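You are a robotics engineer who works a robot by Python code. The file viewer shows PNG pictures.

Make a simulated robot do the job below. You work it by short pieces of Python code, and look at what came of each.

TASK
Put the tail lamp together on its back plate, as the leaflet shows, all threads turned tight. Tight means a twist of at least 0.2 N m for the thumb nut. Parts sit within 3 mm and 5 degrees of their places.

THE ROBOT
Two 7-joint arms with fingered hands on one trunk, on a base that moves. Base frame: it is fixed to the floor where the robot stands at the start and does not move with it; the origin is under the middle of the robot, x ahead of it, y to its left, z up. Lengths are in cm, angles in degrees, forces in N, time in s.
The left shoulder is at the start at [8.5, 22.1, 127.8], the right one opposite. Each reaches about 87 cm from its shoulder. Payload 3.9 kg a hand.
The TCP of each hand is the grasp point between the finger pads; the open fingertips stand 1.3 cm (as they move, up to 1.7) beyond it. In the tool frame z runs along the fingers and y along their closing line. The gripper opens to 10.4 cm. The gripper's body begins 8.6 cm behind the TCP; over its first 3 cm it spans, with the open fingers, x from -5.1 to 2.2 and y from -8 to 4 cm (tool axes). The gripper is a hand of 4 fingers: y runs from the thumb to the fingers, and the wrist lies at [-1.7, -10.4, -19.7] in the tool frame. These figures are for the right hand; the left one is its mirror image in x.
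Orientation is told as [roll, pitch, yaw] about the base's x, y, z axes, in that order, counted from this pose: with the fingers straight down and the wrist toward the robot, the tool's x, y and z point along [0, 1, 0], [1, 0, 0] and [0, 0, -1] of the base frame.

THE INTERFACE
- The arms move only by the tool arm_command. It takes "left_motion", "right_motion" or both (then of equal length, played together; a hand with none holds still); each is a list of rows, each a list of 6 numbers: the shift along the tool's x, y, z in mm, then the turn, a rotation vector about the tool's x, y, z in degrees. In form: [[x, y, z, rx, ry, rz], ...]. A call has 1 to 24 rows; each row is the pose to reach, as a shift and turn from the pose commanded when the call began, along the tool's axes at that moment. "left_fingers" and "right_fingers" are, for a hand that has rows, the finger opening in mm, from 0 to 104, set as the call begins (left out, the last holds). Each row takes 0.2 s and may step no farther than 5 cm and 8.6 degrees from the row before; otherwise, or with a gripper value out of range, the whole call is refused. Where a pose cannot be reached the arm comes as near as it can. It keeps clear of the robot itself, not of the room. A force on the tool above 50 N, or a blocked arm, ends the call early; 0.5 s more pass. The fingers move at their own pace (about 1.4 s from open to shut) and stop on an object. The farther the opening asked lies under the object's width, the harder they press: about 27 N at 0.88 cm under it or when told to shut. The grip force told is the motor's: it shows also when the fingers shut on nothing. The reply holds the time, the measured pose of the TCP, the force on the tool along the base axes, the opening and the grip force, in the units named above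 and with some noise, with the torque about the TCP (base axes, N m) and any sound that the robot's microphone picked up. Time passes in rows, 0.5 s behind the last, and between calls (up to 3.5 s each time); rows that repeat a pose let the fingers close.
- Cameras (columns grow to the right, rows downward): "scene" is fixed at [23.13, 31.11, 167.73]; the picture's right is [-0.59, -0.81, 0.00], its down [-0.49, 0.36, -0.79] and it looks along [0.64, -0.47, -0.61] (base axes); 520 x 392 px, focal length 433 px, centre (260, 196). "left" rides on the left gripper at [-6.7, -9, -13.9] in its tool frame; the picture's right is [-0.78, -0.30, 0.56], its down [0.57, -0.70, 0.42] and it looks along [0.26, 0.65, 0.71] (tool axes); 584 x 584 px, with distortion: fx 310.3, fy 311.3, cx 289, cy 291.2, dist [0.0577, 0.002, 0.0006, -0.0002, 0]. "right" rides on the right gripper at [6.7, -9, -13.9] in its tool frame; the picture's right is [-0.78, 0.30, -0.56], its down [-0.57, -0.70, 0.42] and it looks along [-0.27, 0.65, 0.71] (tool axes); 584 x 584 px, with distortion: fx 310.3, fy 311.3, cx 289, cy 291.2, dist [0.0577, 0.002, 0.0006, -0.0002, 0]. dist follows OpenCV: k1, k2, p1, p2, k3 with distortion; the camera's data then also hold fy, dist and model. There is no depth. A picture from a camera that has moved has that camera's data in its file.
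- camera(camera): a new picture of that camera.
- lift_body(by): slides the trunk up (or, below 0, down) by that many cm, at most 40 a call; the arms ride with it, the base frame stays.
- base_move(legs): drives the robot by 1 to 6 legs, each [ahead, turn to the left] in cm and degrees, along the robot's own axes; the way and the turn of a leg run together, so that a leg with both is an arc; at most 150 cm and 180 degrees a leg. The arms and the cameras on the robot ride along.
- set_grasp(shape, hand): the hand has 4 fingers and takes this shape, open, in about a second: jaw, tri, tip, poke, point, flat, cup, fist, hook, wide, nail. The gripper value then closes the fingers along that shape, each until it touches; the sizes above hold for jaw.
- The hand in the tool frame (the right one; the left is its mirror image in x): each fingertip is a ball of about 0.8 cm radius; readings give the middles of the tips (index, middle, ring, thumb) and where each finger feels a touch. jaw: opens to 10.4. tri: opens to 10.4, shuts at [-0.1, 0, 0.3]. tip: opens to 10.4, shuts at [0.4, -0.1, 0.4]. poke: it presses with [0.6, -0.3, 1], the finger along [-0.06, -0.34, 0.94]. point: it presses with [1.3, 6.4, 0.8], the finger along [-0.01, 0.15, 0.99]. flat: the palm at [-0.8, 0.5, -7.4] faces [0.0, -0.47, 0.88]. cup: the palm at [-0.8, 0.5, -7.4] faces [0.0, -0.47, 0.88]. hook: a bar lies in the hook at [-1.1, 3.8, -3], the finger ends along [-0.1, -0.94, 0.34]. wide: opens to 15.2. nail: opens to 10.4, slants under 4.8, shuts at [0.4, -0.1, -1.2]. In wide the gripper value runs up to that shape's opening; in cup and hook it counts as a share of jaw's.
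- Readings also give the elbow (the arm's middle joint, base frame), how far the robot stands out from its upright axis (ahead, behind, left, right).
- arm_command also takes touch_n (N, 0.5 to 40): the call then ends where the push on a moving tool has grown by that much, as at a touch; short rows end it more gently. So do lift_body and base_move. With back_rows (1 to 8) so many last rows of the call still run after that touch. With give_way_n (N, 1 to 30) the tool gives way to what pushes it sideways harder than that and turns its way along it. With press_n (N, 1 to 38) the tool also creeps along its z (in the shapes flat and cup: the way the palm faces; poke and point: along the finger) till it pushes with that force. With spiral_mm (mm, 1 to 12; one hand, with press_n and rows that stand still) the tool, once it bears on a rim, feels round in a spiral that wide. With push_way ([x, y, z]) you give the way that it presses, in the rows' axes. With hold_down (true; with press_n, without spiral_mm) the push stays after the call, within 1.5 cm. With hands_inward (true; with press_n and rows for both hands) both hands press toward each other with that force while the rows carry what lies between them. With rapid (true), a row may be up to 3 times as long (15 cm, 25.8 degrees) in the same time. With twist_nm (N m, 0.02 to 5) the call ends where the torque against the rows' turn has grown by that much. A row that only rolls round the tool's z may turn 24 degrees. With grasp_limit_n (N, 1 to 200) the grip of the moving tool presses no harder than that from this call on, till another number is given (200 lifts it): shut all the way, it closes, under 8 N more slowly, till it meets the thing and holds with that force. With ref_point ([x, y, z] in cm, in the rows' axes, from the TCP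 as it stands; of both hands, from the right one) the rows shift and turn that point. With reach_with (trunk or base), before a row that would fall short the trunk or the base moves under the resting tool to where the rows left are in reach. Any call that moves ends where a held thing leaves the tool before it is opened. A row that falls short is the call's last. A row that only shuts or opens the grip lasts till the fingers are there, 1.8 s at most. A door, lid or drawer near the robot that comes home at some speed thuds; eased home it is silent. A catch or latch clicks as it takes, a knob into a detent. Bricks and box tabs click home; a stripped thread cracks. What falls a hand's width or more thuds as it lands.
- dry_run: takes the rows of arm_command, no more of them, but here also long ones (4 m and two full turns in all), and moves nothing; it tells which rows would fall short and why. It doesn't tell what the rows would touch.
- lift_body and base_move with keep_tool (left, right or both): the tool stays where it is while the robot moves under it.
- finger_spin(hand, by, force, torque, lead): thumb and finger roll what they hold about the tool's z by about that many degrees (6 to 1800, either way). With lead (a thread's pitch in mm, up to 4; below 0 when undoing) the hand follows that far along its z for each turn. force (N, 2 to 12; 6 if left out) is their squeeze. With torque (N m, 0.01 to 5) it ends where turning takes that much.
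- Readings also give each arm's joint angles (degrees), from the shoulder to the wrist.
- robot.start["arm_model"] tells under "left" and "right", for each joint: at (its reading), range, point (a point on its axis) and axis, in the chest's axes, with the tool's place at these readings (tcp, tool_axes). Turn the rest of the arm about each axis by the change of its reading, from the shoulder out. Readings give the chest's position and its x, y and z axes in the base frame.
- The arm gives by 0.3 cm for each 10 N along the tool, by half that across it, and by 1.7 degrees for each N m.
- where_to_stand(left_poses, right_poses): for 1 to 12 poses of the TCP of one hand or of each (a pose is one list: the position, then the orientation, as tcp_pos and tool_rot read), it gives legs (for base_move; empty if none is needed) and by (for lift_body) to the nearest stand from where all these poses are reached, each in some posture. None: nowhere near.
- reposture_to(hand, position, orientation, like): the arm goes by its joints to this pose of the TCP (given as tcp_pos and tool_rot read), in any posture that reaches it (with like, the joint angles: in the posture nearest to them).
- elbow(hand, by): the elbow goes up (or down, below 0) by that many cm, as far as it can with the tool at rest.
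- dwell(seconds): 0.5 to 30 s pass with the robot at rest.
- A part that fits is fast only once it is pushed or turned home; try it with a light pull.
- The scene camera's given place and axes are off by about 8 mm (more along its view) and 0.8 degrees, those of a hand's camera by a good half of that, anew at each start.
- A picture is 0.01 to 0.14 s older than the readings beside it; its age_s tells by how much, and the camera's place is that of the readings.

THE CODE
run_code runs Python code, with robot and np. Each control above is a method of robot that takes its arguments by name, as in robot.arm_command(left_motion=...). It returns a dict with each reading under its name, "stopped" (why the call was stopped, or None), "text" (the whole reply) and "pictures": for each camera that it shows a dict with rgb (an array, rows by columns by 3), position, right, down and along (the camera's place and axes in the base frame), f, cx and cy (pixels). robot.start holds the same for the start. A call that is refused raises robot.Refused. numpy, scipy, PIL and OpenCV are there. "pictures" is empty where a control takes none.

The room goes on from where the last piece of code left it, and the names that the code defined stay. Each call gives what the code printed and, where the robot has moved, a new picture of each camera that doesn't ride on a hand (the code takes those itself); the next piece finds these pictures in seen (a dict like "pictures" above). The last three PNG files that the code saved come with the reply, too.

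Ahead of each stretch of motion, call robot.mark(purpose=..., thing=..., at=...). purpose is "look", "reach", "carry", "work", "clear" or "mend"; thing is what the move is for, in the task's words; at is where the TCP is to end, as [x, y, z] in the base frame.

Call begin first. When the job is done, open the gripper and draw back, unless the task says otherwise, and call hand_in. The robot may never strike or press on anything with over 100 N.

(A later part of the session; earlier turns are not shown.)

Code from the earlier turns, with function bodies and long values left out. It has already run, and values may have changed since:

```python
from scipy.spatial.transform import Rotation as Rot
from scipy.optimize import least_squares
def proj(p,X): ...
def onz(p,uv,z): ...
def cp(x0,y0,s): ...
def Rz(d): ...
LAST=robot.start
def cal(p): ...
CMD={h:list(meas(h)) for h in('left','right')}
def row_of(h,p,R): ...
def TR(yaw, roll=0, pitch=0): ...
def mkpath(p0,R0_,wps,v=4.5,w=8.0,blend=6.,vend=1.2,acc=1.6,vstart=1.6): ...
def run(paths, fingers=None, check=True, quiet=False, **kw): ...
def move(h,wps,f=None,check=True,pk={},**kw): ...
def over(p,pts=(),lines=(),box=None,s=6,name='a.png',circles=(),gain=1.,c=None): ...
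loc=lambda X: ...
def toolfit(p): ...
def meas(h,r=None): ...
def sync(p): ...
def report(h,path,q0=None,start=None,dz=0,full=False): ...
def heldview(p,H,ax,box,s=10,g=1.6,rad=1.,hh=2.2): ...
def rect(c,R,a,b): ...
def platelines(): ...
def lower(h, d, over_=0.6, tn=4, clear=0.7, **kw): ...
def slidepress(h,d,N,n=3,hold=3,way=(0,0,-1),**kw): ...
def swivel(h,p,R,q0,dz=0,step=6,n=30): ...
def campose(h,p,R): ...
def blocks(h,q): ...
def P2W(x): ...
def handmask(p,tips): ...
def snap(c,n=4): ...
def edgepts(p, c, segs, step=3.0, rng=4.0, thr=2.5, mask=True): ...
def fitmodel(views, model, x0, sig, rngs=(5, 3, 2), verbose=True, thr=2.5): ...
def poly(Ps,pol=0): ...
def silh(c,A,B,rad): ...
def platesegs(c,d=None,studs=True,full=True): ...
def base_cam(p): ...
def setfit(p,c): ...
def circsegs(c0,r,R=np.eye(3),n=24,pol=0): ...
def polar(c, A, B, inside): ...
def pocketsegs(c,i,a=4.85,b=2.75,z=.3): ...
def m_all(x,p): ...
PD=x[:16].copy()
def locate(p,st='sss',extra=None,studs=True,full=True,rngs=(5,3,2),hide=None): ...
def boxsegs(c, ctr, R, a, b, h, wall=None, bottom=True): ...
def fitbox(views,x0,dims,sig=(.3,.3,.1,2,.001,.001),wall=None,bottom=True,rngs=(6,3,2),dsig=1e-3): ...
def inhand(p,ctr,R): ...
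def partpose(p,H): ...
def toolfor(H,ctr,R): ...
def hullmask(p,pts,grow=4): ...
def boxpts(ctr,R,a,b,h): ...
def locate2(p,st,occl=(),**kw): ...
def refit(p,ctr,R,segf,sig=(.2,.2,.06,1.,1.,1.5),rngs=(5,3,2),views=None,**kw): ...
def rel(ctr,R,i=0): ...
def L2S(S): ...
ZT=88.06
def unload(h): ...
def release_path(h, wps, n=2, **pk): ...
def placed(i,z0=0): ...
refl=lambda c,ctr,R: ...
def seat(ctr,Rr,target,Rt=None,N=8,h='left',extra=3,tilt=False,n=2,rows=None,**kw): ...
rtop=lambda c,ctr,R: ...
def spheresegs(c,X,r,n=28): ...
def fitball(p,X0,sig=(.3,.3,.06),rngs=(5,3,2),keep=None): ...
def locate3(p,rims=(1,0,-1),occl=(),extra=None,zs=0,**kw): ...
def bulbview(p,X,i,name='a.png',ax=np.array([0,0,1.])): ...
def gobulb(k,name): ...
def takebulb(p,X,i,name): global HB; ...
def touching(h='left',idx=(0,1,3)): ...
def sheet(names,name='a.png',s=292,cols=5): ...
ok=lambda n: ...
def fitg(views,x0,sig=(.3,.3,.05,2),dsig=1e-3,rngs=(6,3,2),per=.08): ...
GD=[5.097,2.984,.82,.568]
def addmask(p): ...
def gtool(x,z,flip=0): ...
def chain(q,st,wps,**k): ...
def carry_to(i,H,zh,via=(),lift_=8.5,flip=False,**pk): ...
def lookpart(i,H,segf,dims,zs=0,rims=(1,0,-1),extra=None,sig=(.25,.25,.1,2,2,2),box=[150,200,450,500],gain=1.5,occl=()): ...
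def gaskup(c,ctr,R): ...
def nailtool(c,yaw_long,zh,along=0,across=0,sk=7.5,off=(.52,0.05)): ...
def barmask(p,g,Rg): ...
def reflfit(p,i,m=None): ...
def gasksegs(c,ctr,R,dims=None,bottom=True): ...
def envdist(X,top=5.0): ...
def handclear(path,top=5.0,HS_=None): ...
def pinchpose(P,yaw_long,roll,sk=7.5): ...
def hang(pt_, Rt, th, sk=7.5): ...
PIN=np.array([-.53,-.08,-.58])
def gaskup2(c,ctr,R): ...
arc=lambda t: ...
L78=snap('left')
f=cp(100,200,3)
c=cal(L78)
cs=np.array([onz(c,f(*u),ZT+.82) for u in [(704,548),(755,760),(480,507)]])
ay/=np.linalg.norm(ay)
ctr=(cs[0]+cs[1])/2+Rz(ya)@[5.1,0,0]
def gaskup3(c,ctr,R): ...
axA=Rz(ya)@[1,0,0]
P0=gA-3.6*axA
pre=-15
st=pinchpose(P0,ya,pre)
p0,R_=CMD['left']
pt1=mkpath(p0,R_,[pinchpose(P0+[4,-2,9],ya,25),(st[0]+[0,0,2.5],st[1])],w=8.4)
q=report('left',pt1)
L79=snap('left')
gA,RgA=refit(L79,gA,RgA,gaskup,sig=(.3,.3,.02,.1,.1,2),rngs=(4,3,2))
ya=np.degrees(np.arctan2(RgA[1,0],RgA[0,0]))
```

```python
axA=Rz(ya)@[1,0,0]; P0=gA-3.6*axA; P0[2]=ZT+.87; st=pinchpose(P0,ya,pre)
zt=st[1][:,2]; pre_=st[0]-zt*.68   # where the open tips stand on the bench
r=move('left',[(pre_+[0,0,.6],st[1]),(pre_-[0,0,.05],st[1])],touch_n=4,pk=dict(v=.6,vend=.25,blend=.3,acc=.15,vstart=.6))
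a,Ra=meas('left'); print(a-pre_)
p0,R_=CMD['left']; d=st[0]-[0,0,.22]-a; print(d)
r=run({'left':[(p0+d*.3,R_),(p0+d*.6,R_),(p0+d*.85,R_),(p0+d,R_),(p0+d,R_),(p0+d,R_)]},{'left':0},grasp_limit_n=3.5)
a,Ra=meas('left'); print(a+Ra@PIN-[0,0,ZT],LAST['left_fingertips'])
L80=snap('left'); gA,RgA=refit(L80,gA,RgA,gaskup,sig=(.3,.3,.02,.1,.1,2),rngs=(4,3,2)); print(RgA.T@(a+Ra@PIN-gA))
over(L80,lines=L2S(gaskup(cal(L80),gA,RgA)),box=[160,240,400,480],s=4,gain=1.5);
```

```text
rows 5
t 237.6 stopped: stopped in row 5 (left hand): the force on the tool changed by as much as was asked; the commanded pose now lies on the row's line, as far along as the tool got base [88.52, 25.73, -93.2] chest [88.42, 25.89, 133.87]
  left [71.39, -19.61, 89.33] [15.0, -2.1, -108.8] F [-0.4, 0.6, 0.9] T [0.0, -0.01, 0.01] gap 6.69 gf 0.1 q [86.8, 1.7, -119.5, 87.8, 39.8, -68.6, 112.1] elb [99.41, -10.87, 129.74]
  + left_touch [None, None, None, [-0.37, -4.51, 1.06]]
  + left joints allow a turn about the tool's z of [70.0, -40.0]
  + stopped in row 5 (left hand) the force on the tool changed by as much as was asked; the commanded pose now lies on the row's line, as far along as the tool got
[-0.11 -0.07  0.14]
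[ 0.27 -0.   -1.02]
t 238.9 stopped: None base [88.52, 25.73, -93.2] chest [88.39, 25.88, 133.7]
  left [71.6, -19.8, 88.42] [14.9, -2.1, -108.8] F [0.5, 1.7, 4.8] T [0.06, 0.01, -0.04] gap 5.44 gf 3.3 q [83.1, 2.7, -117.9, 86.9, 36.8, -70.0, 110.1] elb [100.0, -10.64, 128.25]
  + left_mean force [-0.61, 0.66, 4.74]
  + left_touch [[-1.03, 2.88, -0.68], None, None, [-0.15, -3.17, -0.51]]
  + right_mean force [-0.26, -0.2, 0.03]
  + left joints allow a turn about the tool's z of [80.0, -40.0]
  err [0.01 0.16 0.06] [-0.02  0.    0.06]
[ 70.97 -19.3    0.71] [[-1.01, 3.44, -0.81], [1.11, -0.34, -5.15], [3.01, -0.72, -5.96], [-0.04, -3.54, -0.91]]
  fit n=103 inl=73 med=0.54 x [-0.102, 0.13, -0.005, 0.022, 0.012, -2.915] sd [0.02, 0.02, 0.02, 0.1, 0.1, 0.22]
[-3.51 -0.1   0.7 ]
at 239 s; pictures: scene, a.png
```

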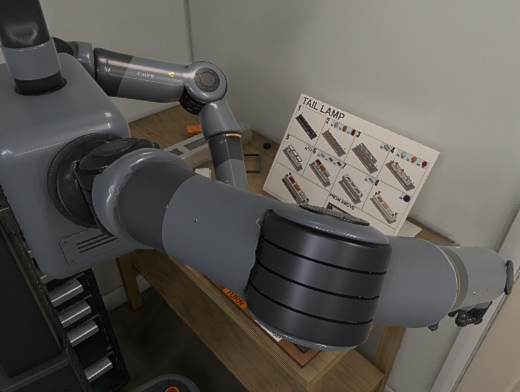

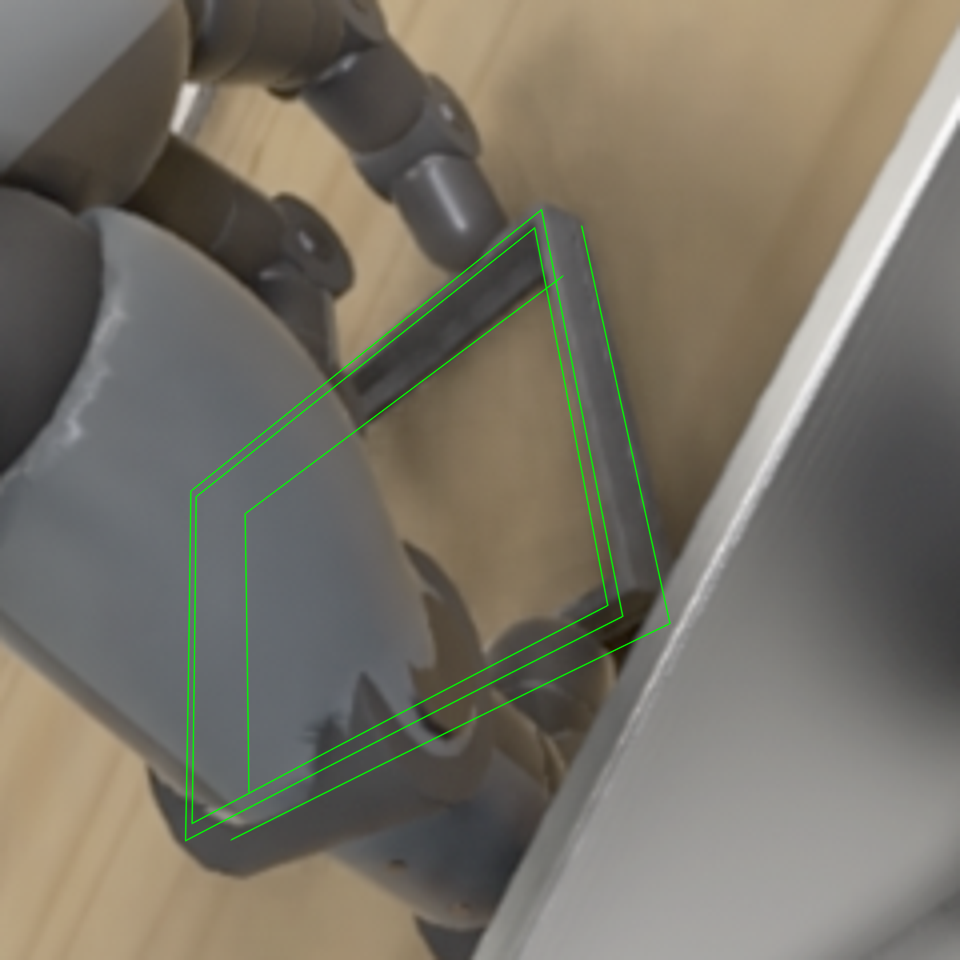

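```python
f=cp(160,240,4); c=cal(L80)
print([ (onz(c,f(*u),ZT+z)).round(2) for u,z in [((550,205),.82),((635,588),.82),((580,222),0),((662,590),0)]], boxpts(gA,RgA,*GD[:3]))
over(L80,box=[260,270,340,420],s=8,gain=1.8,name='b.png');
```

```text
[array([ 68.05, -20.93,  88.88]), array([ 70.74, -15.91,  88.88]), array([ 68.16, -21.12,  88.06]), array([ 70.9 , -16.2 ,  88.06])] [array([ 79.99, -20.8 ,  88.06]), array([ 79.99, -20.8 ,  88.88]), array([ 77.08, -26.01,  88.07]), array([ 77.09, -26.01,  88.89]), array([ 71.09, -15.83,  88.07]), array([ 71.09, -15.83,  88.89]), array([ 68.18, -21.04,  88.07]), array([ 68.18, -21.04,  88.89])]
at 239 s; pictures: b.png
```

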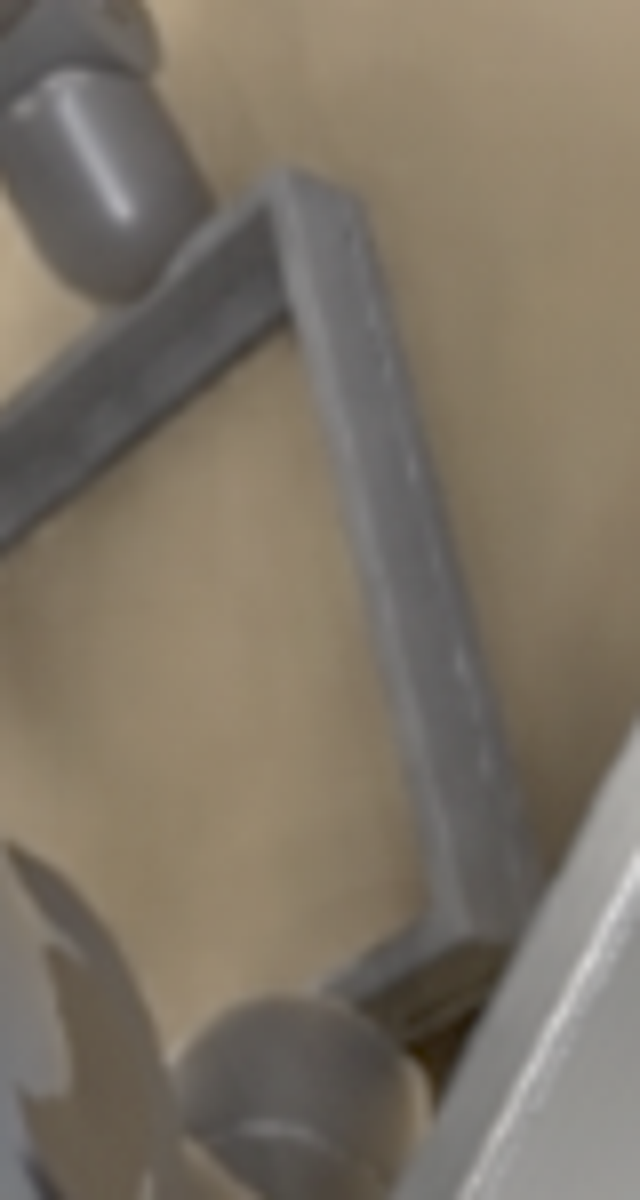

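```python
L80['mask']=L80['mask']|hullmask(L80,placed(-1),3)
def gaskup4(c,ctr,R):
    a,b,hh,w=GD; W=lambda x,y,z: ctr+R@np.array([x,y,z])
    return [(W(-a,-b,hh),W(a,-b,hh)),(W(-a,-b,0),W(-a,b,0)),(W(-a+.2,-b+.2,hh),W(-a+.2,b-.2,hh)),(W(-a+w,-b+w,0),W(a-w,-b+w,0)),(W(-a,b-.2,hh),W(a,b-.2,hh))]
gA,RgA=refit(L80,np.array([73.95,-20.85,ZT]),Rz(-27.5),gaskup4,sig=(.3,.3,.1,2,1,2),rngs=(3,2,2)); print(gA,np.degrees(Rot.from_matrix(RgA).as_rotvec()),RgA.T@(a+Ra@PIN-gA))
over(L80,lines=L2S(gaskup4(cal(L80),gA,RgA)),box=[160,240,400,480],s=4,gain=1.5);
HA=inhand(L80,gA,RgA); PIN=np.array([-.55,-.08,-.65])
p0,R_=CMD['left']; Pp=p0+R_@PIN; yl=-28
wps=[pinchpose(Pp+[.3,-.6,4],ya,pre+3),pinchpose([73,-21.3,ZT+9.],yl,25),pinchpose([75,-21,ZT+9.6],yl,85)]
pk=dict(vstart=1.,acc=1.5,v=4.5,w=8.2,blend=4,vend=2.)
pt=mkpath(*CMD['left'],wps,**pk); report('left',pt); handclear(pt[2:])
print([round(min(p[2] for p in boxpts(p_+R__@HA[0],R__@HA[1],*GD[:3]))-ZT,1) for p_,R__ in pt])
```

```text
fit n=79 inl=78 med=0.19 x [-0.026, 0.134, 0.022, 0.439, 0.831, 0.267] sd [0.03, 0.07, 0.07, 0.7, 0.73, 0.68]
[ 73.92 -20.72  88.08] [  0.23   0.92 -27.23] [-3.28 -0.09  0.64]
left rows 15 link-axis dist {'chest': 28.9, 'studs': 11.5, 'bench': 5.0, 'leaf': 15.4} min elbow z 114.8 ikerr 0.0 margins [ 83  27  29  38 126  45  48] end q [ 37  35 -82  81  16  25 120] elb [121.  -2. 115.]
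  hand clearance {'table': 4.2, 'refl': 3.2, 'board': 4.9, 'stud': 7.5, 'leaf': 6.0, 'wall': 25.5}
[np.float64(0.8), np.float64(2.9), np.float64(3.3), np.float64(3.1), np.float64(3.0), np.float64(2.9), np.float64(2.6), np.float64(2.1), np.float64(1.6), np.float64(1.3), np.float64(1.1), np.float64(1.0), np.float64(1.1), np.float64(1.2), np.float64(1.3)]
at 239 s; pictures: a.png
```

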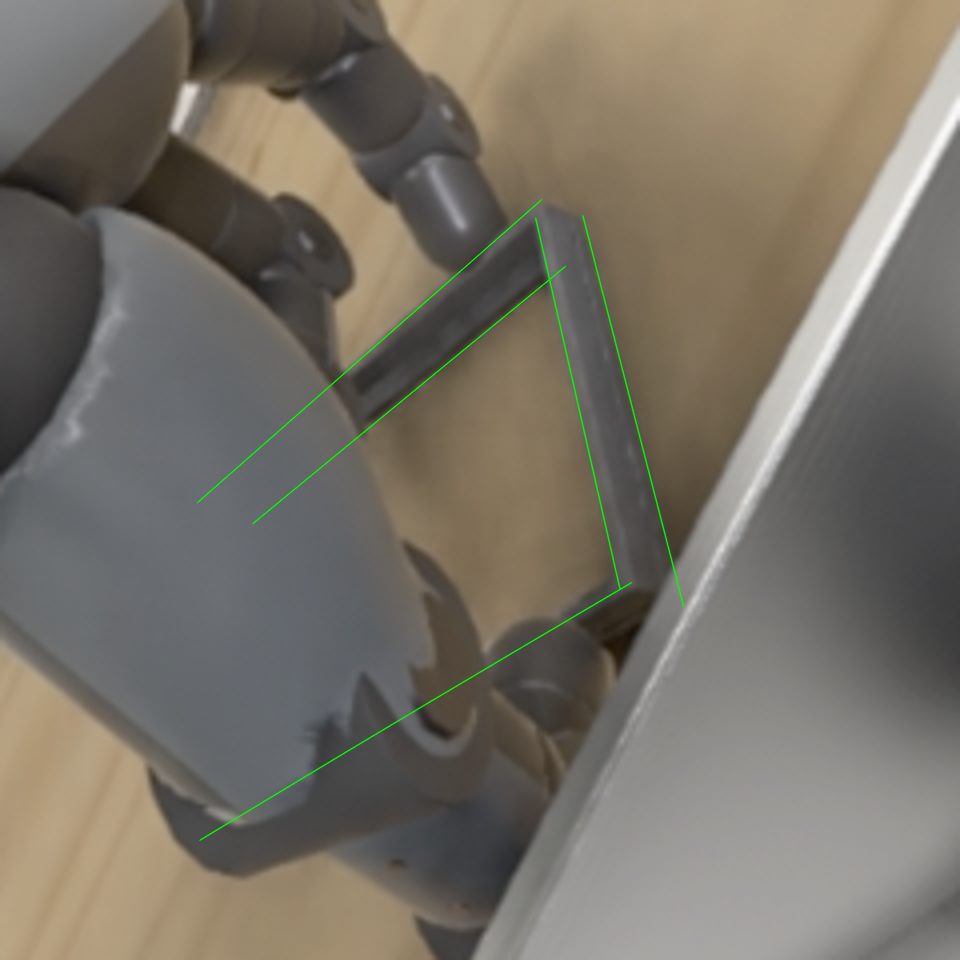

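```python
wps=[pinchpose(Pp+[.3,-.6,4.5],ya,pre+2),pinchpose([73,-21.3,ZT+9.2],yl,25),pinchpose([75,-21,ZT+9.3],yl,87)]
pk=dict(vstart=.6,acc=.45,v=4.5,w=8.2,blend=4,vend=2.5)
pt=mkpath(*CMD['left'],wps,**pk); report('left',pt); handclear(pt[4:])
robot.mark(purpose='mend',thing='gasket',at=list(wps[-1][0]))
r=run({'left':pt}); print(LAST['left_fingertips'])
L81=snap('left'); pt_,Rt=toolfit(L81)
def hang2(pt_,Rt,th):
    g,Rg=pt_+Rt@HA[0],Rt@HA[1]; P=pt_+Rt@PIN; dR=Rot.from_rotvec(np.radians(th)*Rg[:,1]).as_matrix(); return P+dR@(g-P),dR@Rg
over(L81,lines=[rect(g_+R__@[0,0,.8],R__,5.1,2.98) for g_,R__ in [hang2(pt_,Rt,t) for t in(0,10,20)]],box=[100,200,500,584],s=3,gain=1.4);
```

```text
left rows 19 link-axis dist {'chest': 28.6, 'studs': 11.2, 'bench': 4.1, 'leaf': 14.9} min elbow z 114.4 ikerr 0.0 margins [ 83  26  29  38 126  44  49] end q [ 37  34 -82  79  18  28 120] elb [121.  -2. 114.]
  hand clearance {'table': 3.6, 'refl': 3.2, 'board': 5.2, 'stud': 7.4, 'leaf': 5.7, 'wall': 25.5}
t 243.1 stopped: None base [88.52, 25.73, -93.2] chest [88.32, 25.86, 133.9]
  left [74.49, -20.85, 96.85] [-87.0, 7.3, -117.4] F [1.1, -0.2, 0.4] T [-0.03, -0.01, 0.0] gap 5.43 gf 3.4 q [36.9, 33.6, -81.7, 78.9, 16.7, 28.7, 121.2] elb [120.76, -1.85, 114.23]
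  + left_touch [[-1.06, 2.89, -0.47], None, None, [-0.19, -3.07, -0.49]]
  + left joints allow a turn about the tool's z of [50.0, -50.0]
  err [ 0.13 -0.03 -0.13] [-0.02  0.02  0.09]
[[-1.01, 3.39, -0.78], [1.08, -0.31, -5.19], [2.98, -0.52, -5.9], [-0.04, -3.54, -0.91]]
at 243 s; pictures: scene, a.png
```

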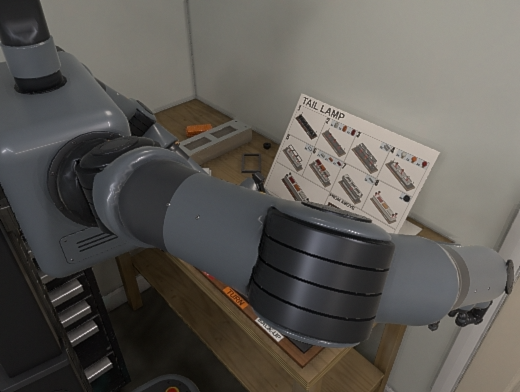

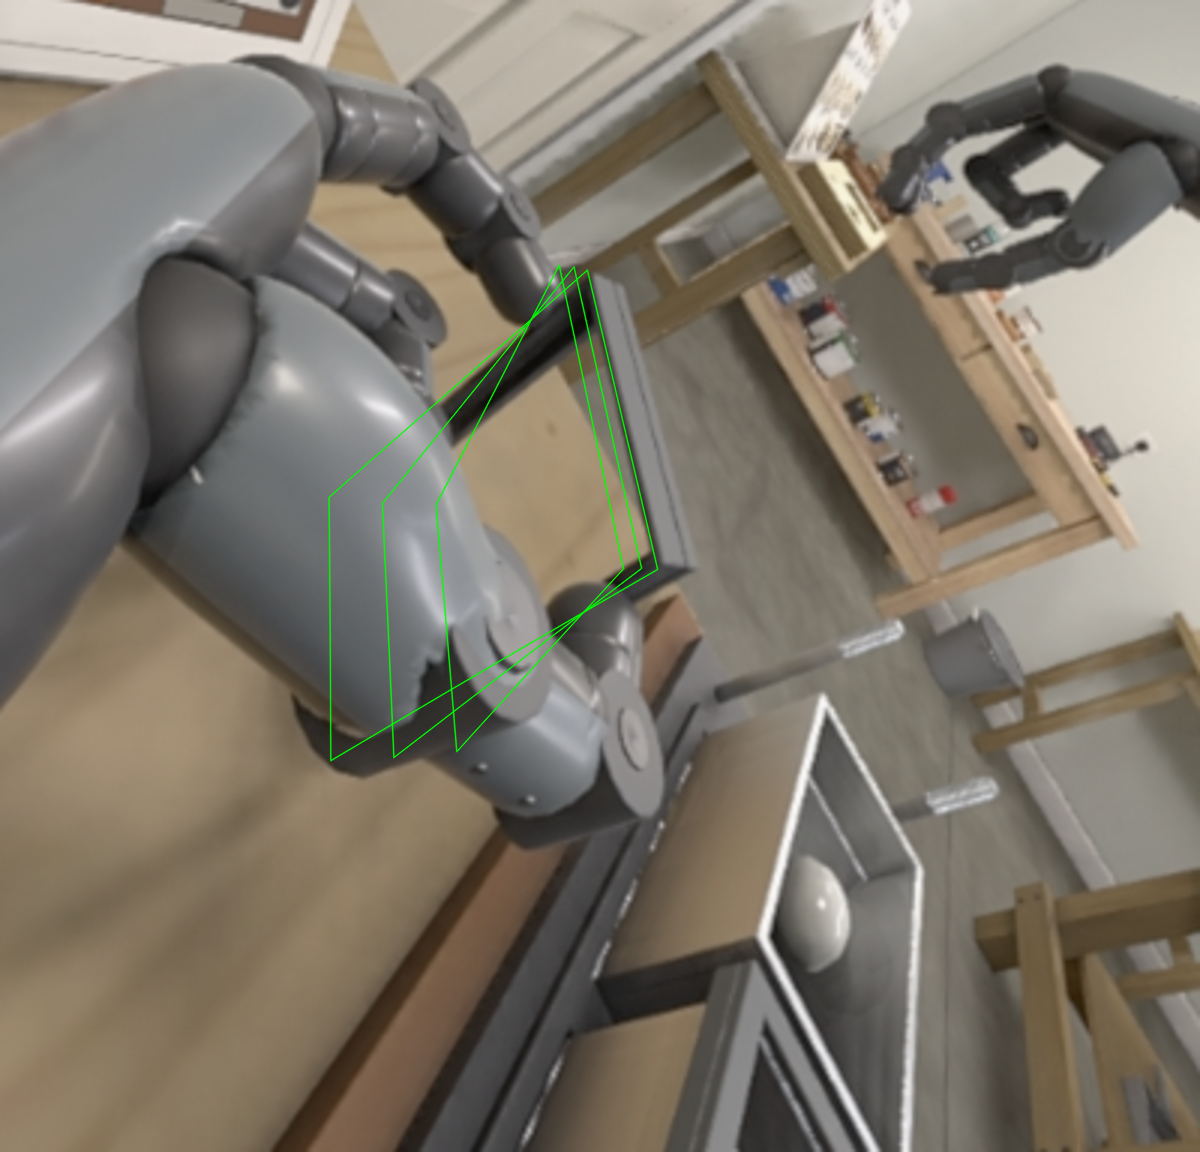

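```python
g,Rg=hang2(pt_,Rt,1); print('angle',np.degrees(np.arctan2(-Rg[2,0],Rg[:2,0]@(Rz(yl)@[1,0,0])[:2])),'low',min(p[2] for p in boxpts(g,Rg,*GD[:3]))-ZT)
p0,R_=CMD['left']; Pp=p0+R_@PIN; dv=np.array([.98,-.2,0])
pt=[pinchpose(Pp+dv*s+[0,0,z],y_,ro) for s,z,y_,ro in [(.5,-.25,-28,87),(1.6,-.3,-28,87),(3.4,-.2,-27,86),(5.6,0,-26,83),(7.6,.3,-25,78),(9,.8,-24,71),(9.6,1.3,-23,63),(9.6,1.6,-22,56)]]
report('left',pt); handclear(pt)
robot.mark(purpose='mend',thing='gasket',at=list(pt[-1][0]))
r=run({'left':pt},{'left':74}); print(LAST['left_fingertips'])
L82=snap('left'); over(L82,box=[100,200,500,584],s=3,gain=1.4);
```

```text
angle 103.94895421350911 low 0.9186637644908728
left rows 8 link-axis dist {'chest': 28.4, 'studs': 11.4, 'bench': 3.8, 'leaf': 14.2} min elbow z 114.4 ikerr 0.0 margins [101  57  61  39 147  84  47] end q [ 44  58 -85 104   6   0 124] elb [130.  -2. 123.]
  hand clearance {'table': 3.2, 'refl': 6.3, 'board': 5.6, 'stud': 7.6, 'leaf': 4.6, 'wall': 23.4}
t 245.2 stopped: None base [88.52, 25.73, -93.2] chest [88.29, 25.85, 133.89]
  left [84.16, -22.92, 97.89] [-55.7, 6.3, -107.8] F [-0.1, 1.1, 0.5] T [-0.02, -0.02, 0.04] gap 7.2 gf 0.1 q [44.7, 57.9, -85.4, 104.8, 7.1, -0.5, 123.4] elb [129.79, -2.08, 123.37]
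  + left joints allow a turn about the tool's z of [340.0, -180.0]
  err [-0.08 -0.04 -0.14] [ 0.09 -0.07 -0.12]
[[-1.09, 4.36, 0.44], [1.07, -0.29, -4.58], [2.99, -0.67, -5.32], [-0.05, -4.61, 0.27]]
at 245 s; pictures: scene, a.png
```

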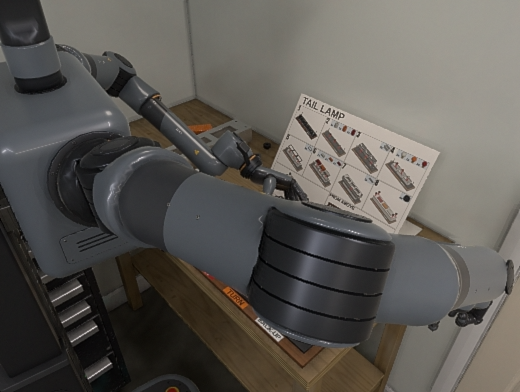

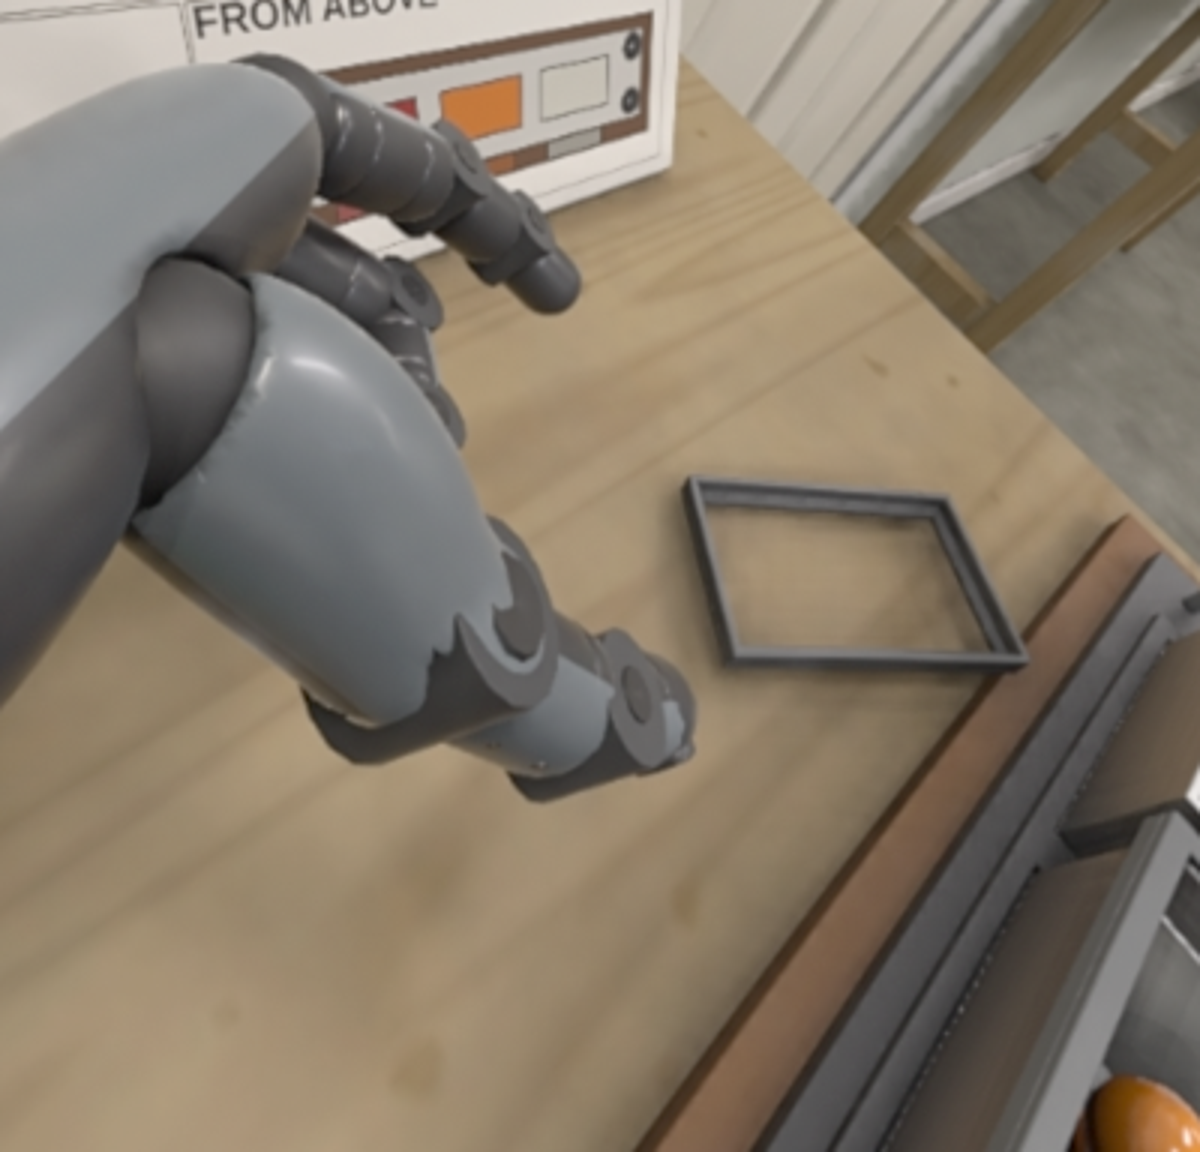

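```python
L82=snap('left',6); f=cp(100,200,3); c=cal(L82)
obj=np.array([[5.097,-2.984,.82],[-5.097,-2.984,.82],[-5.097,2.984,.82],[5.097,2.984,.82]]); U=np.array([f(*u) for u in [(688,476),(947,494),(1030,659),(732,659)]])
res=lambda x: np.r_[(proj(c,obj@Rot.from_rotvec(x[3:]).as_matrix().T+x[:3])-U).ravel()]
s=least_squares(res,[68,-18,ZT+.5,0,0,-.5]); g=s.x[:3]; Rg=Rot.from_rotvec(s.x[3:]).as_matrix()
g,Rg=refit(L82,g,Rg,gaskup,sig=(.3,.3,.3,3,3,2),rngs=(3,2,2)); print(g,Rot.from_matrix(Rg).as_euler('ZYX',degrees=True))
for q_ in boxpts(g,Rg,*GD[:3])[::2]: print(q_.round(2),loc(q_).round(2),round(q_[2]-ZT,2))
gA,RgA=g,Rg
over(L82,lines=L2S(gaskup(cal(L82),g,Rg)),box=[300,330,480,450],s=6,gain=1.4);
```

```text
fit n=198 inl=164 med=0.23 x [0.086, 0.035, 0.038, 0.497, -1.555, -0.422] sd [0.1, 0.01, 0.1, 0.34, 0.44, 0.21]
[ 70.73 -18.9   88.58] [-27.34   3.63   5.96]
[ 76.63 -18.6   88.57] [ -1.87 -10.98  -1.54] 0.51
[ 73.86 -23.86  87.95] [ -5.21 -15.89  -2.16] -0.11
[ 67.59 -13.93  89.21] [-10.33  -5.32  -0.89] 1.15
[ 64.83 -19.19  88.59] [-13.66 -10.23  -1.51] 0.53
at 246 s; pictures: a.png
```

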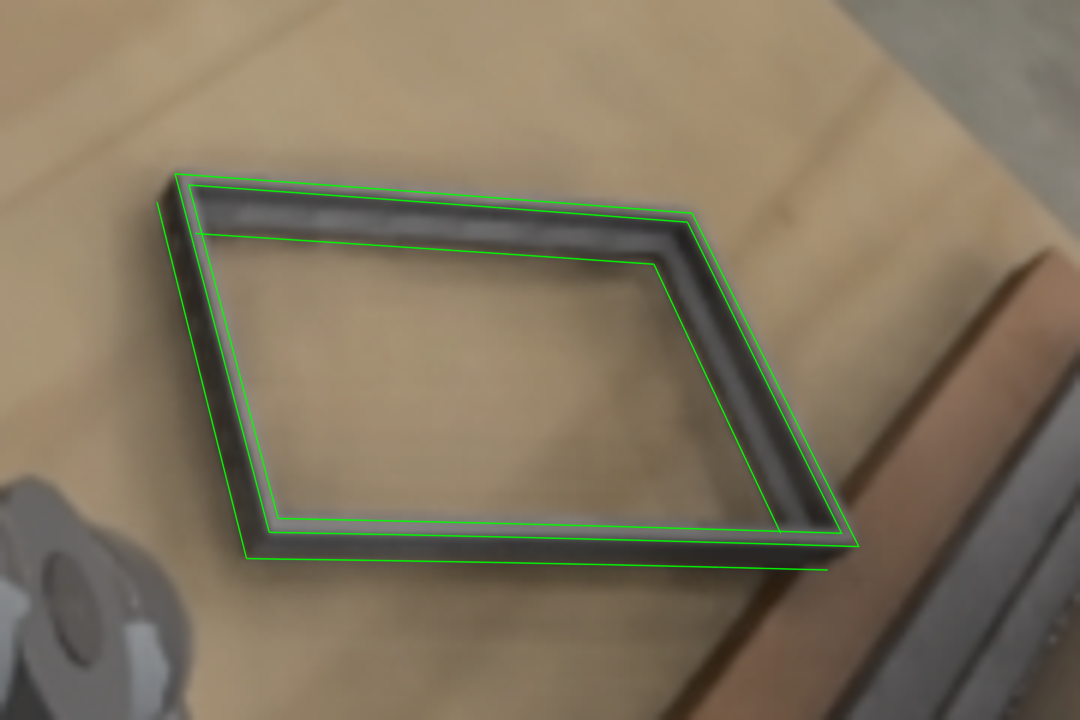

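```python
axA=Rz(-27.3)@[1,0,0]; TIPC=np.array([-.4,0,-1.2])
def tippose(P,yl): R=TR(yl-90+7.5); return np.array([P[0],P[1],ZT+P[2]])+[0,0,.8]-R@TIPC,R   # P[2]: clearance under the tips
s0=gA[:2]+2.6*axA[:2]; s1=gA[:2]+4*axA[:2]; s2=np.array([86.5,-25.3])
p0,R_=CMD['left']
ptA=mkpath(p0,R_,[tippose([*(s0+[1.5,-.6]),5],-27),tippose([*s0,.35],-27)],w=8.4,vend=.6,blend=3); q=report('left',ptA); handclear(ptA)
ptB=mkpath(*ptA[-1],[tippose([*s1,.3],-27),tippose([*s2,.3],-20)],v=2.2,vstart=.7,acc=.5,vend=.7); ptB+=mkpath(*ptB[-1],[tippose([*(s2-[.8,-.3]),3.5],-20)],vend=1.5); q=report('left',ptB,q0=q,start=ptA[-1]); handclear(ptB)
gN=np.r_[s2,ZT]-4*(Rz(-20)@[1,0,0]); P0=gN-3.5*(Rz(-20)@[1,0,0])+[0,0,.8]
for pre in(-22,-28):
    st=pinchpose(P0,-20,pre); pt=mkpath(*ptB[-1],[(st[0]+[0,0,2.5],st[1]),st]); q2=report('left',pt,q0=q,start=ptB[-1]); handclear(pt)
```

```text
left rows 11 link-axis dist {'chest': 35.6, 'studs': 17.4, 'bench': 14.2, 'leaf': 21.5} min elbow z 123.8 ikerr 0.0 margins [ 92  40  34  34 139  55  48] end q [  73   17 -112   94   22  -58  112] elb [108. -12. 126.]
  hand clearance {'table': 1.7, 'refl': 1.8, 'board': 0.4, 'stud': 9.1, 'leaf': 8.0, 'wall': 23.8}
left rows 13 link-axis dist {'chest': 40.6, 'studs': 14.1, 'bench': 14.1, 'leaf': 24.9} min elbow z 126.0 ikerr 0.0 margins [ 93  41  31  36 141  56  57] end q [  76   39 -114  107   19  -55  113] elb [119. -12. 131.]
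  hand clearance {'table': 1.7, 'refl': 2.0, 'board': 0.7, 'stud': 8.9, 'leaf': 3.8, 'wall': 24.3}
left rows 6 link-axis dist {'chest': 41.4, 'studs': 17.2, 'bench': 13.3, 'leaf': 27.5} min elbow z 127.3 ikerr 0.0 margins [ 89  35  30  36 130  36  59] end q [  78   12 -116   92   32  -77  106] elb [106. -12. 127.]
  hand clearance {'table': 1.7, 'refl': 0.3, 'board': 3.0, 'stud': 9.0, 'leaf': 6.2, 'wall': 25.1}
left rows 7 link-axis dist {'chest': 41.4, 'studs': 17.1, 'bench': 12.5, 'leaf': 27.4} min elbow z 127.0 ikerr 0.0 margins [ 88  31  29  36 127  31  59] end q [  78    8 -117   88   35  -82  104] elb [103. -11. 127.]
  hand clearance {'table': 1.6, 'refl': -1.0, 'board': 2.8, 'stud': 8.1, 'leaf': 6.1, 'wall': 25.0}
at 246 s; pictures: none, as the robot has not moved
```

```python
s2=np.array([86.5,-25.9])
robot.mark(purpose='mend',thing='gasket',at=list(ptA[-1][0]))
r=run({'left':ptA},{'left':4}); print(LAST['left_fingertips'])
a,Ra=meas('left'); print([(a+Ra@np.array(t)-[0,0,ZT]).round(2) for t in LAST['left_fingertips']])
L83=snap('left'); over(L83,lines=L2S(gaskup(cal(L83),gA,RgA)),box=[160,240,440,480],s=4,gain=1.5);
```

```text
t 248.5 stopped: None base [88.52, 25.73, -93.1] chest [88.49, 26.0, 133.88]
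  left [73.56, -20.41, 88.41] [0.0, -0.5, -109.5] F [1.5, -1.4, 9.6] T [-0.08, 0.13, 0.04] gap 0.92 gf 1.6 q [74.4, 18.0, -112.5, 94.4, 22.6, -58.6, 112.2] elb [108.58, -11.97, 126.14]
  + left_touch [[-1.07, 2.52, -0.62], None, None, [0.13, -2.94, -0.94]]
  + left joints allow a turn about the tool's z of [130.0, -90.0]
  err [ 0.18 -0.24  0.44] [-0.32  0.33 -0.08]
[[-0.77, 0.94, -1.22], [1.07, -0.29, -4.58], [2.99, -0.67, -5.32], [-0.02, -1.49, -1.29]]
[array([ 72.56, -21.08,   1.62]), array([ 74.73, -20.52,   4.97]), array([ 76.67, -20.8 ,   5.7 ]), array([ 74.08, -19.04,   1.67])]
at 248 s; pictures: scene, a.png
```

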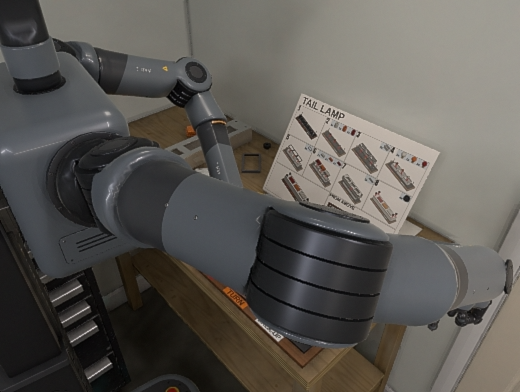

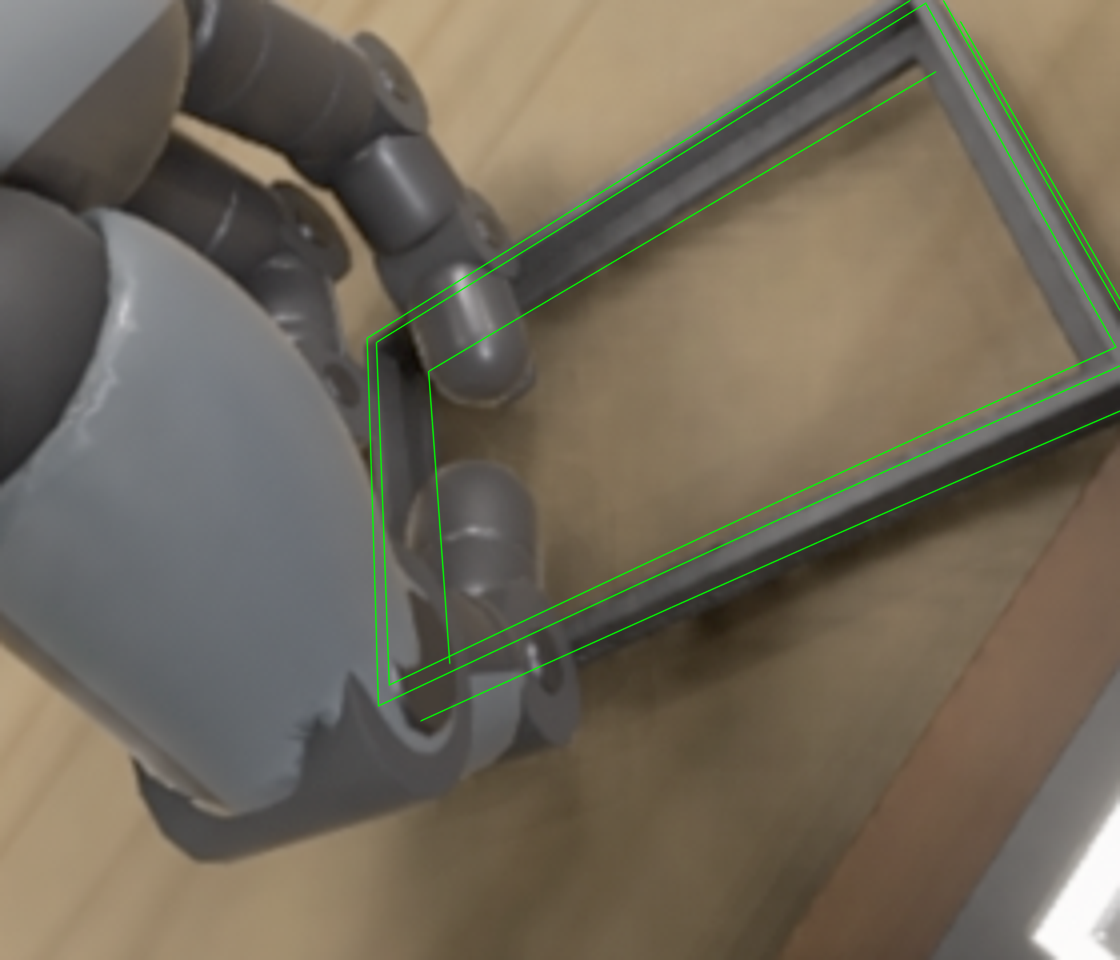

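```python
a,Ra=meas('left'); p0,R_=CMD['left']; tipn=a+Ra@TIPC; d=np.r_[s2-tipn[:2],0]*.93
up=np.array([0,0,.33]); Rn=TR(-20-90+7.5)
pt=[(p0+up,R_)]+mkpath(p0+up,R_,[(p0+up+d,Rn)],v=2.,vstart=.6,acc=.5,vend=.6)
robot.mark(purpose='mend',thing='gasket',at=list(pt[-1][0]))
r=run({'left':pt},None,press_n=2,push_way=[float(x) for x in R_.T@np.array([0,0,-1.])])
a2,Ra2=meas('left'); print(a2-a)
L84=snap('left'); g=gA+a2-a; g[2]=ZT; over(L84,lines=L2S(gaskup(cal(L84),g,Rz(-20))),box=[140,180,500,500],s=3,gain=1.5);
```

```text
t 251.1 stopped: None base [88.52, 25.73, -93.2] chest [88.52, 26.03, 133.9]
  left [85.84, -25.45, 88.43] [-0.1, 0.2, -102.7] F [-0.1, 0.1, 2.9] T [0.03, -0.01, 0.02] gap 0.52 gf 0.1 q [70.9, 37.4, -112.4, 102.2, 17.1, -54.4, 111.6] elb [118.61, -11.2, 127.49]
  + left_touch [[-1.47, 2.75, -1.02], None, None, [-0.16, -1.44, -0.57]]
  + left joints allow a turn about the tool's z of [160.0, -130.0]
[12.33 -5.    0.03]
at 251 s; pictures: scene, a.png
```

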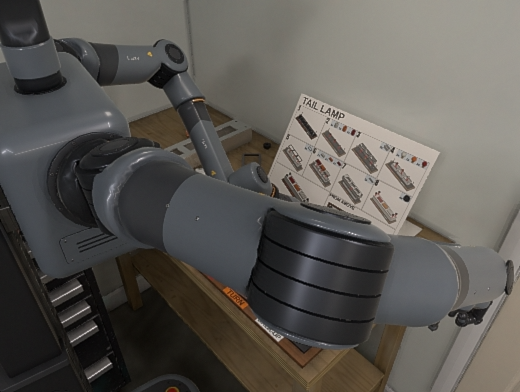

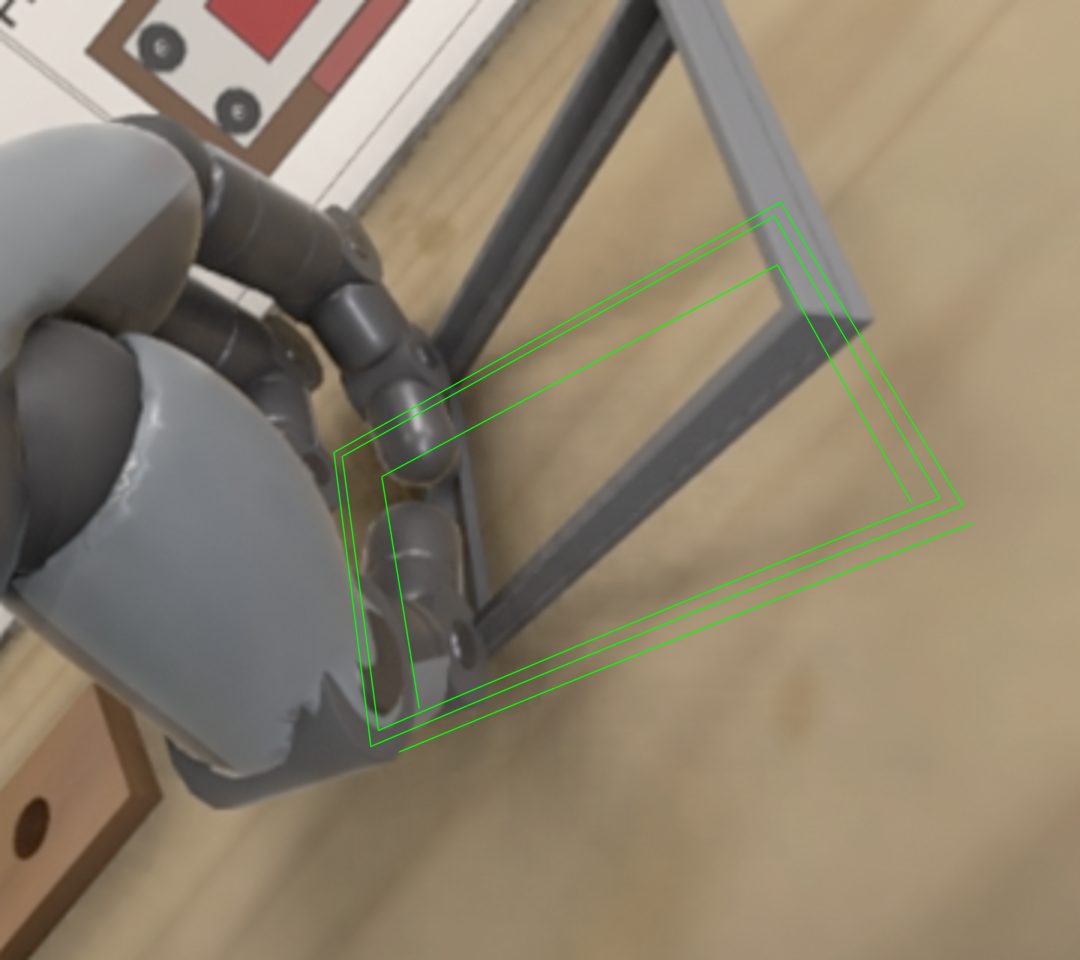

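```python
p0,R_=CMD['left']; ax=Rz(-20)@[1,0,0]
pt=[(p0-ax*s+[0,0,z],R_) for s,z in [(.12,.1),(.3,.2),(.5,.32),(.7,.55),(1.,1.1),(1.8,2.2),(3,3.2),(4,3.6)]]
robot.mark(purpose='mend',thing='gasket',at=list(pt[-1][0]))
r=run({'left':pt})
L85=snap('left'); over(L85,box=[140,180,500,500],s=3,gain=1.5);
```

```text
t 253.1 stopped: None base [88.52, 25.73, -93.2] chest [88.25, 25.85, 133.86]
  left [82.21, -24.23, 92.03] [-0.1, 0.1, -102.7] F [-0.2, 0.0, -0.8] T [0.03, -0.01, -0.04] gap 0.37 gf 0.1 q [74.6, 34.5, -109.9, 106.1, 22.5, -60.3, 110.9] elb [116.22, -11.91, 128.93]
  + left joints allow a turn about the tool's z of [180.0, -110.0]
  err [-0.04  0.01 -0.15] [ 0.19  0.05 -0.11]
at 253 s; pictures: scene, a.png
```

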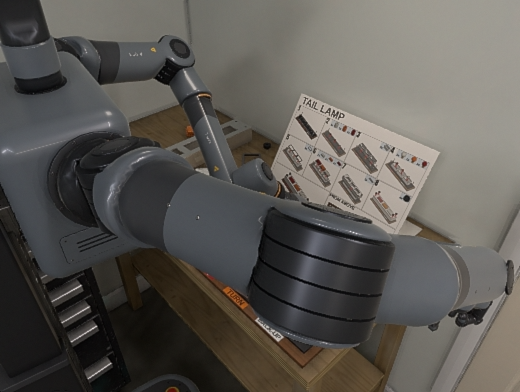

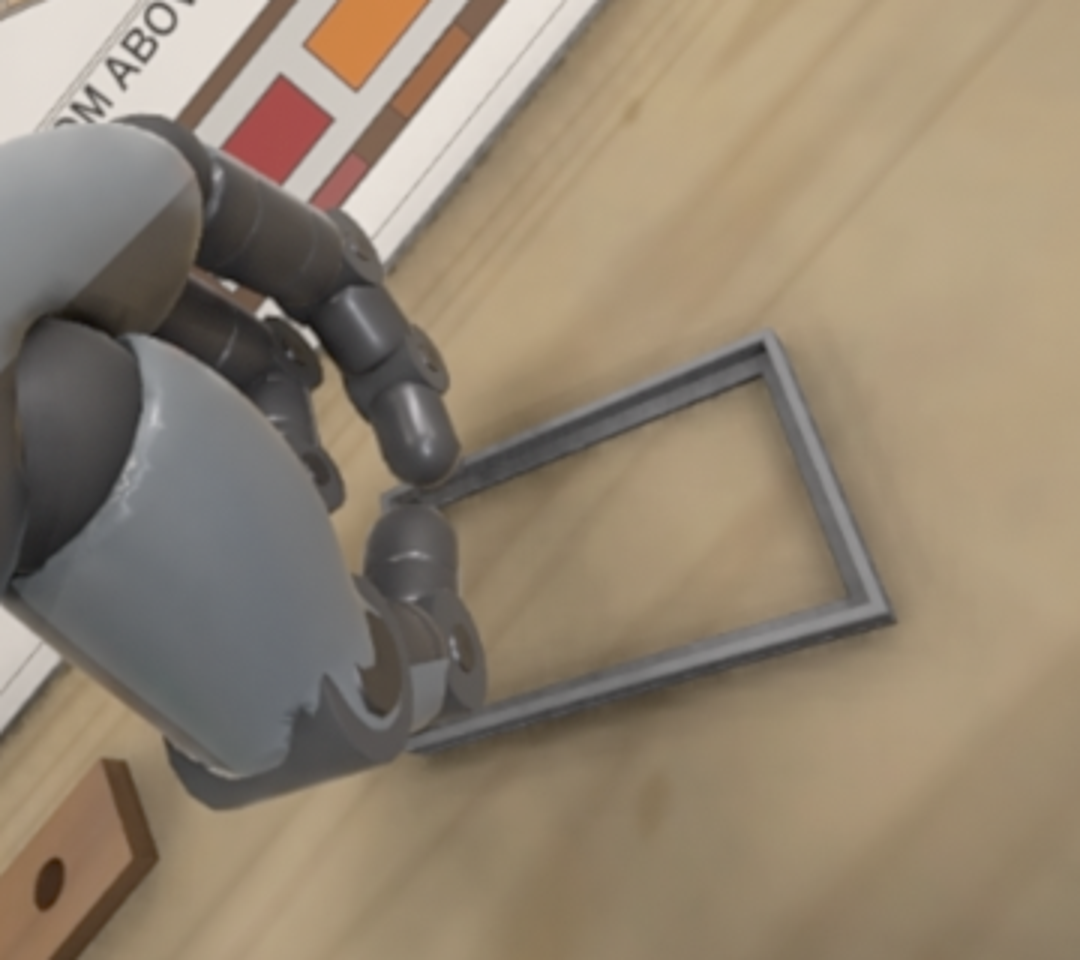

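```python
f=cp(140,180,3); c=cal(L85)
cs=np.array([onz(c,f(*u),ZT+.82) for u in [(772,333),(885,600),(383,495)]]); ay=cs[0]-cs[2]; ya=np.degrees(np.arctan2(-ay[1],-ay[0])); ctr=(cs[1]+cs[2])/2; print(cs,ctr,ya)
gA,RgA=refit(L85,np.r_[ctr[:2],ZT],Rz(ya),gaskup,sig=(.3,.3,.02,.1,.1,2),rngs=(4,3,2)); ya=np.degrees(np.arctan2(RgA[1,0],RgA[0,0])); print(gA,ya)
over(L85,lines=L2S(gaskup(cal(L85),gA,RgA)),box=[140,180,500,500],s=3,gain=1.5)
axA=Rz(ya)@[1,0,0]; P0=gA-3.5*axA; P0[2]=ZT+.78
for pre in(-20,-25):
    st=pinchpose(P0,ya,pre); pt=mkpath(*CMD['left'],[(st[0]+[0,0,2.8],st[1]),st]); q2=report('left',pt); handclear(pt)
    print(robot.dry_run(left_motion=[row_of('left',p,R) for p,R in pt])['text'][:100], loc(st[0]+st[1]@[-6.7,-9,-13.9]))
print(loc(L80['position']))
```

```text
[[ 74.79 -23.85  88.88]
 [ 77.07 -18.74  88.88]
 [ 83.87 -28.11  88.88]] [ 80.47 -23.43  88.88] -25.137397589470645
  fit n=306 inl=301 med=0.16 x [0.11, 0.02, -0.029, 0.093, -0.061, 0.549] sd [0.01, 0.01, 0.02, 0.09, 0.09, 0.07]
[ 80.58 -23.41  88.03] -24.588298432800503
left rows 6 link-axis dist {'chest': 41.1, 'studs': 19.1, 'bench': 13.5, 'leaf': 29.1} min elbow z 126.4 ikerr 0.0 margins [ 91  35  31  38 133  38  61] end q [  76   12 -115   92   29  -75  103] elb [106. -12. 126.]
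  hand clearance {'table': 1.7, 'refl': 0.7, 'board': 2.2, 'stud': 8.4, 'leaf': 7.8, 'wall': 26.5}
every row is in reach
left fingertips at the last pose, as now bent (base frame): [[76.7, -22.8, 89. [-7.06 -1.65  8.7 ]
left rows 7 link-axis dist {'chest': 41.1, 'studs': 18.9, 'bench': 12.9, 'leaf': 29.0} min elbow z 126.2 ikerr 0.0 margins [ 90  32  30  38 131  34  61] end q [  77    9 -116   89   31  -79  102] elb [104. -11. 126.]
  hand clearance {'table': 1.6, 'refl': -0.3, 'board': 2.0, 'stud': 7.6, 'leaf': 7.8, 'wall': 26.4}
every row is in reach
left fingertips at the last pose, as now bent (base frame): [[76.7, -22.8, 89. [-7.77 -1.22  7.67]
[-12.05   1.39   9.64]
at 253 s; pictures: scene, a.png
```

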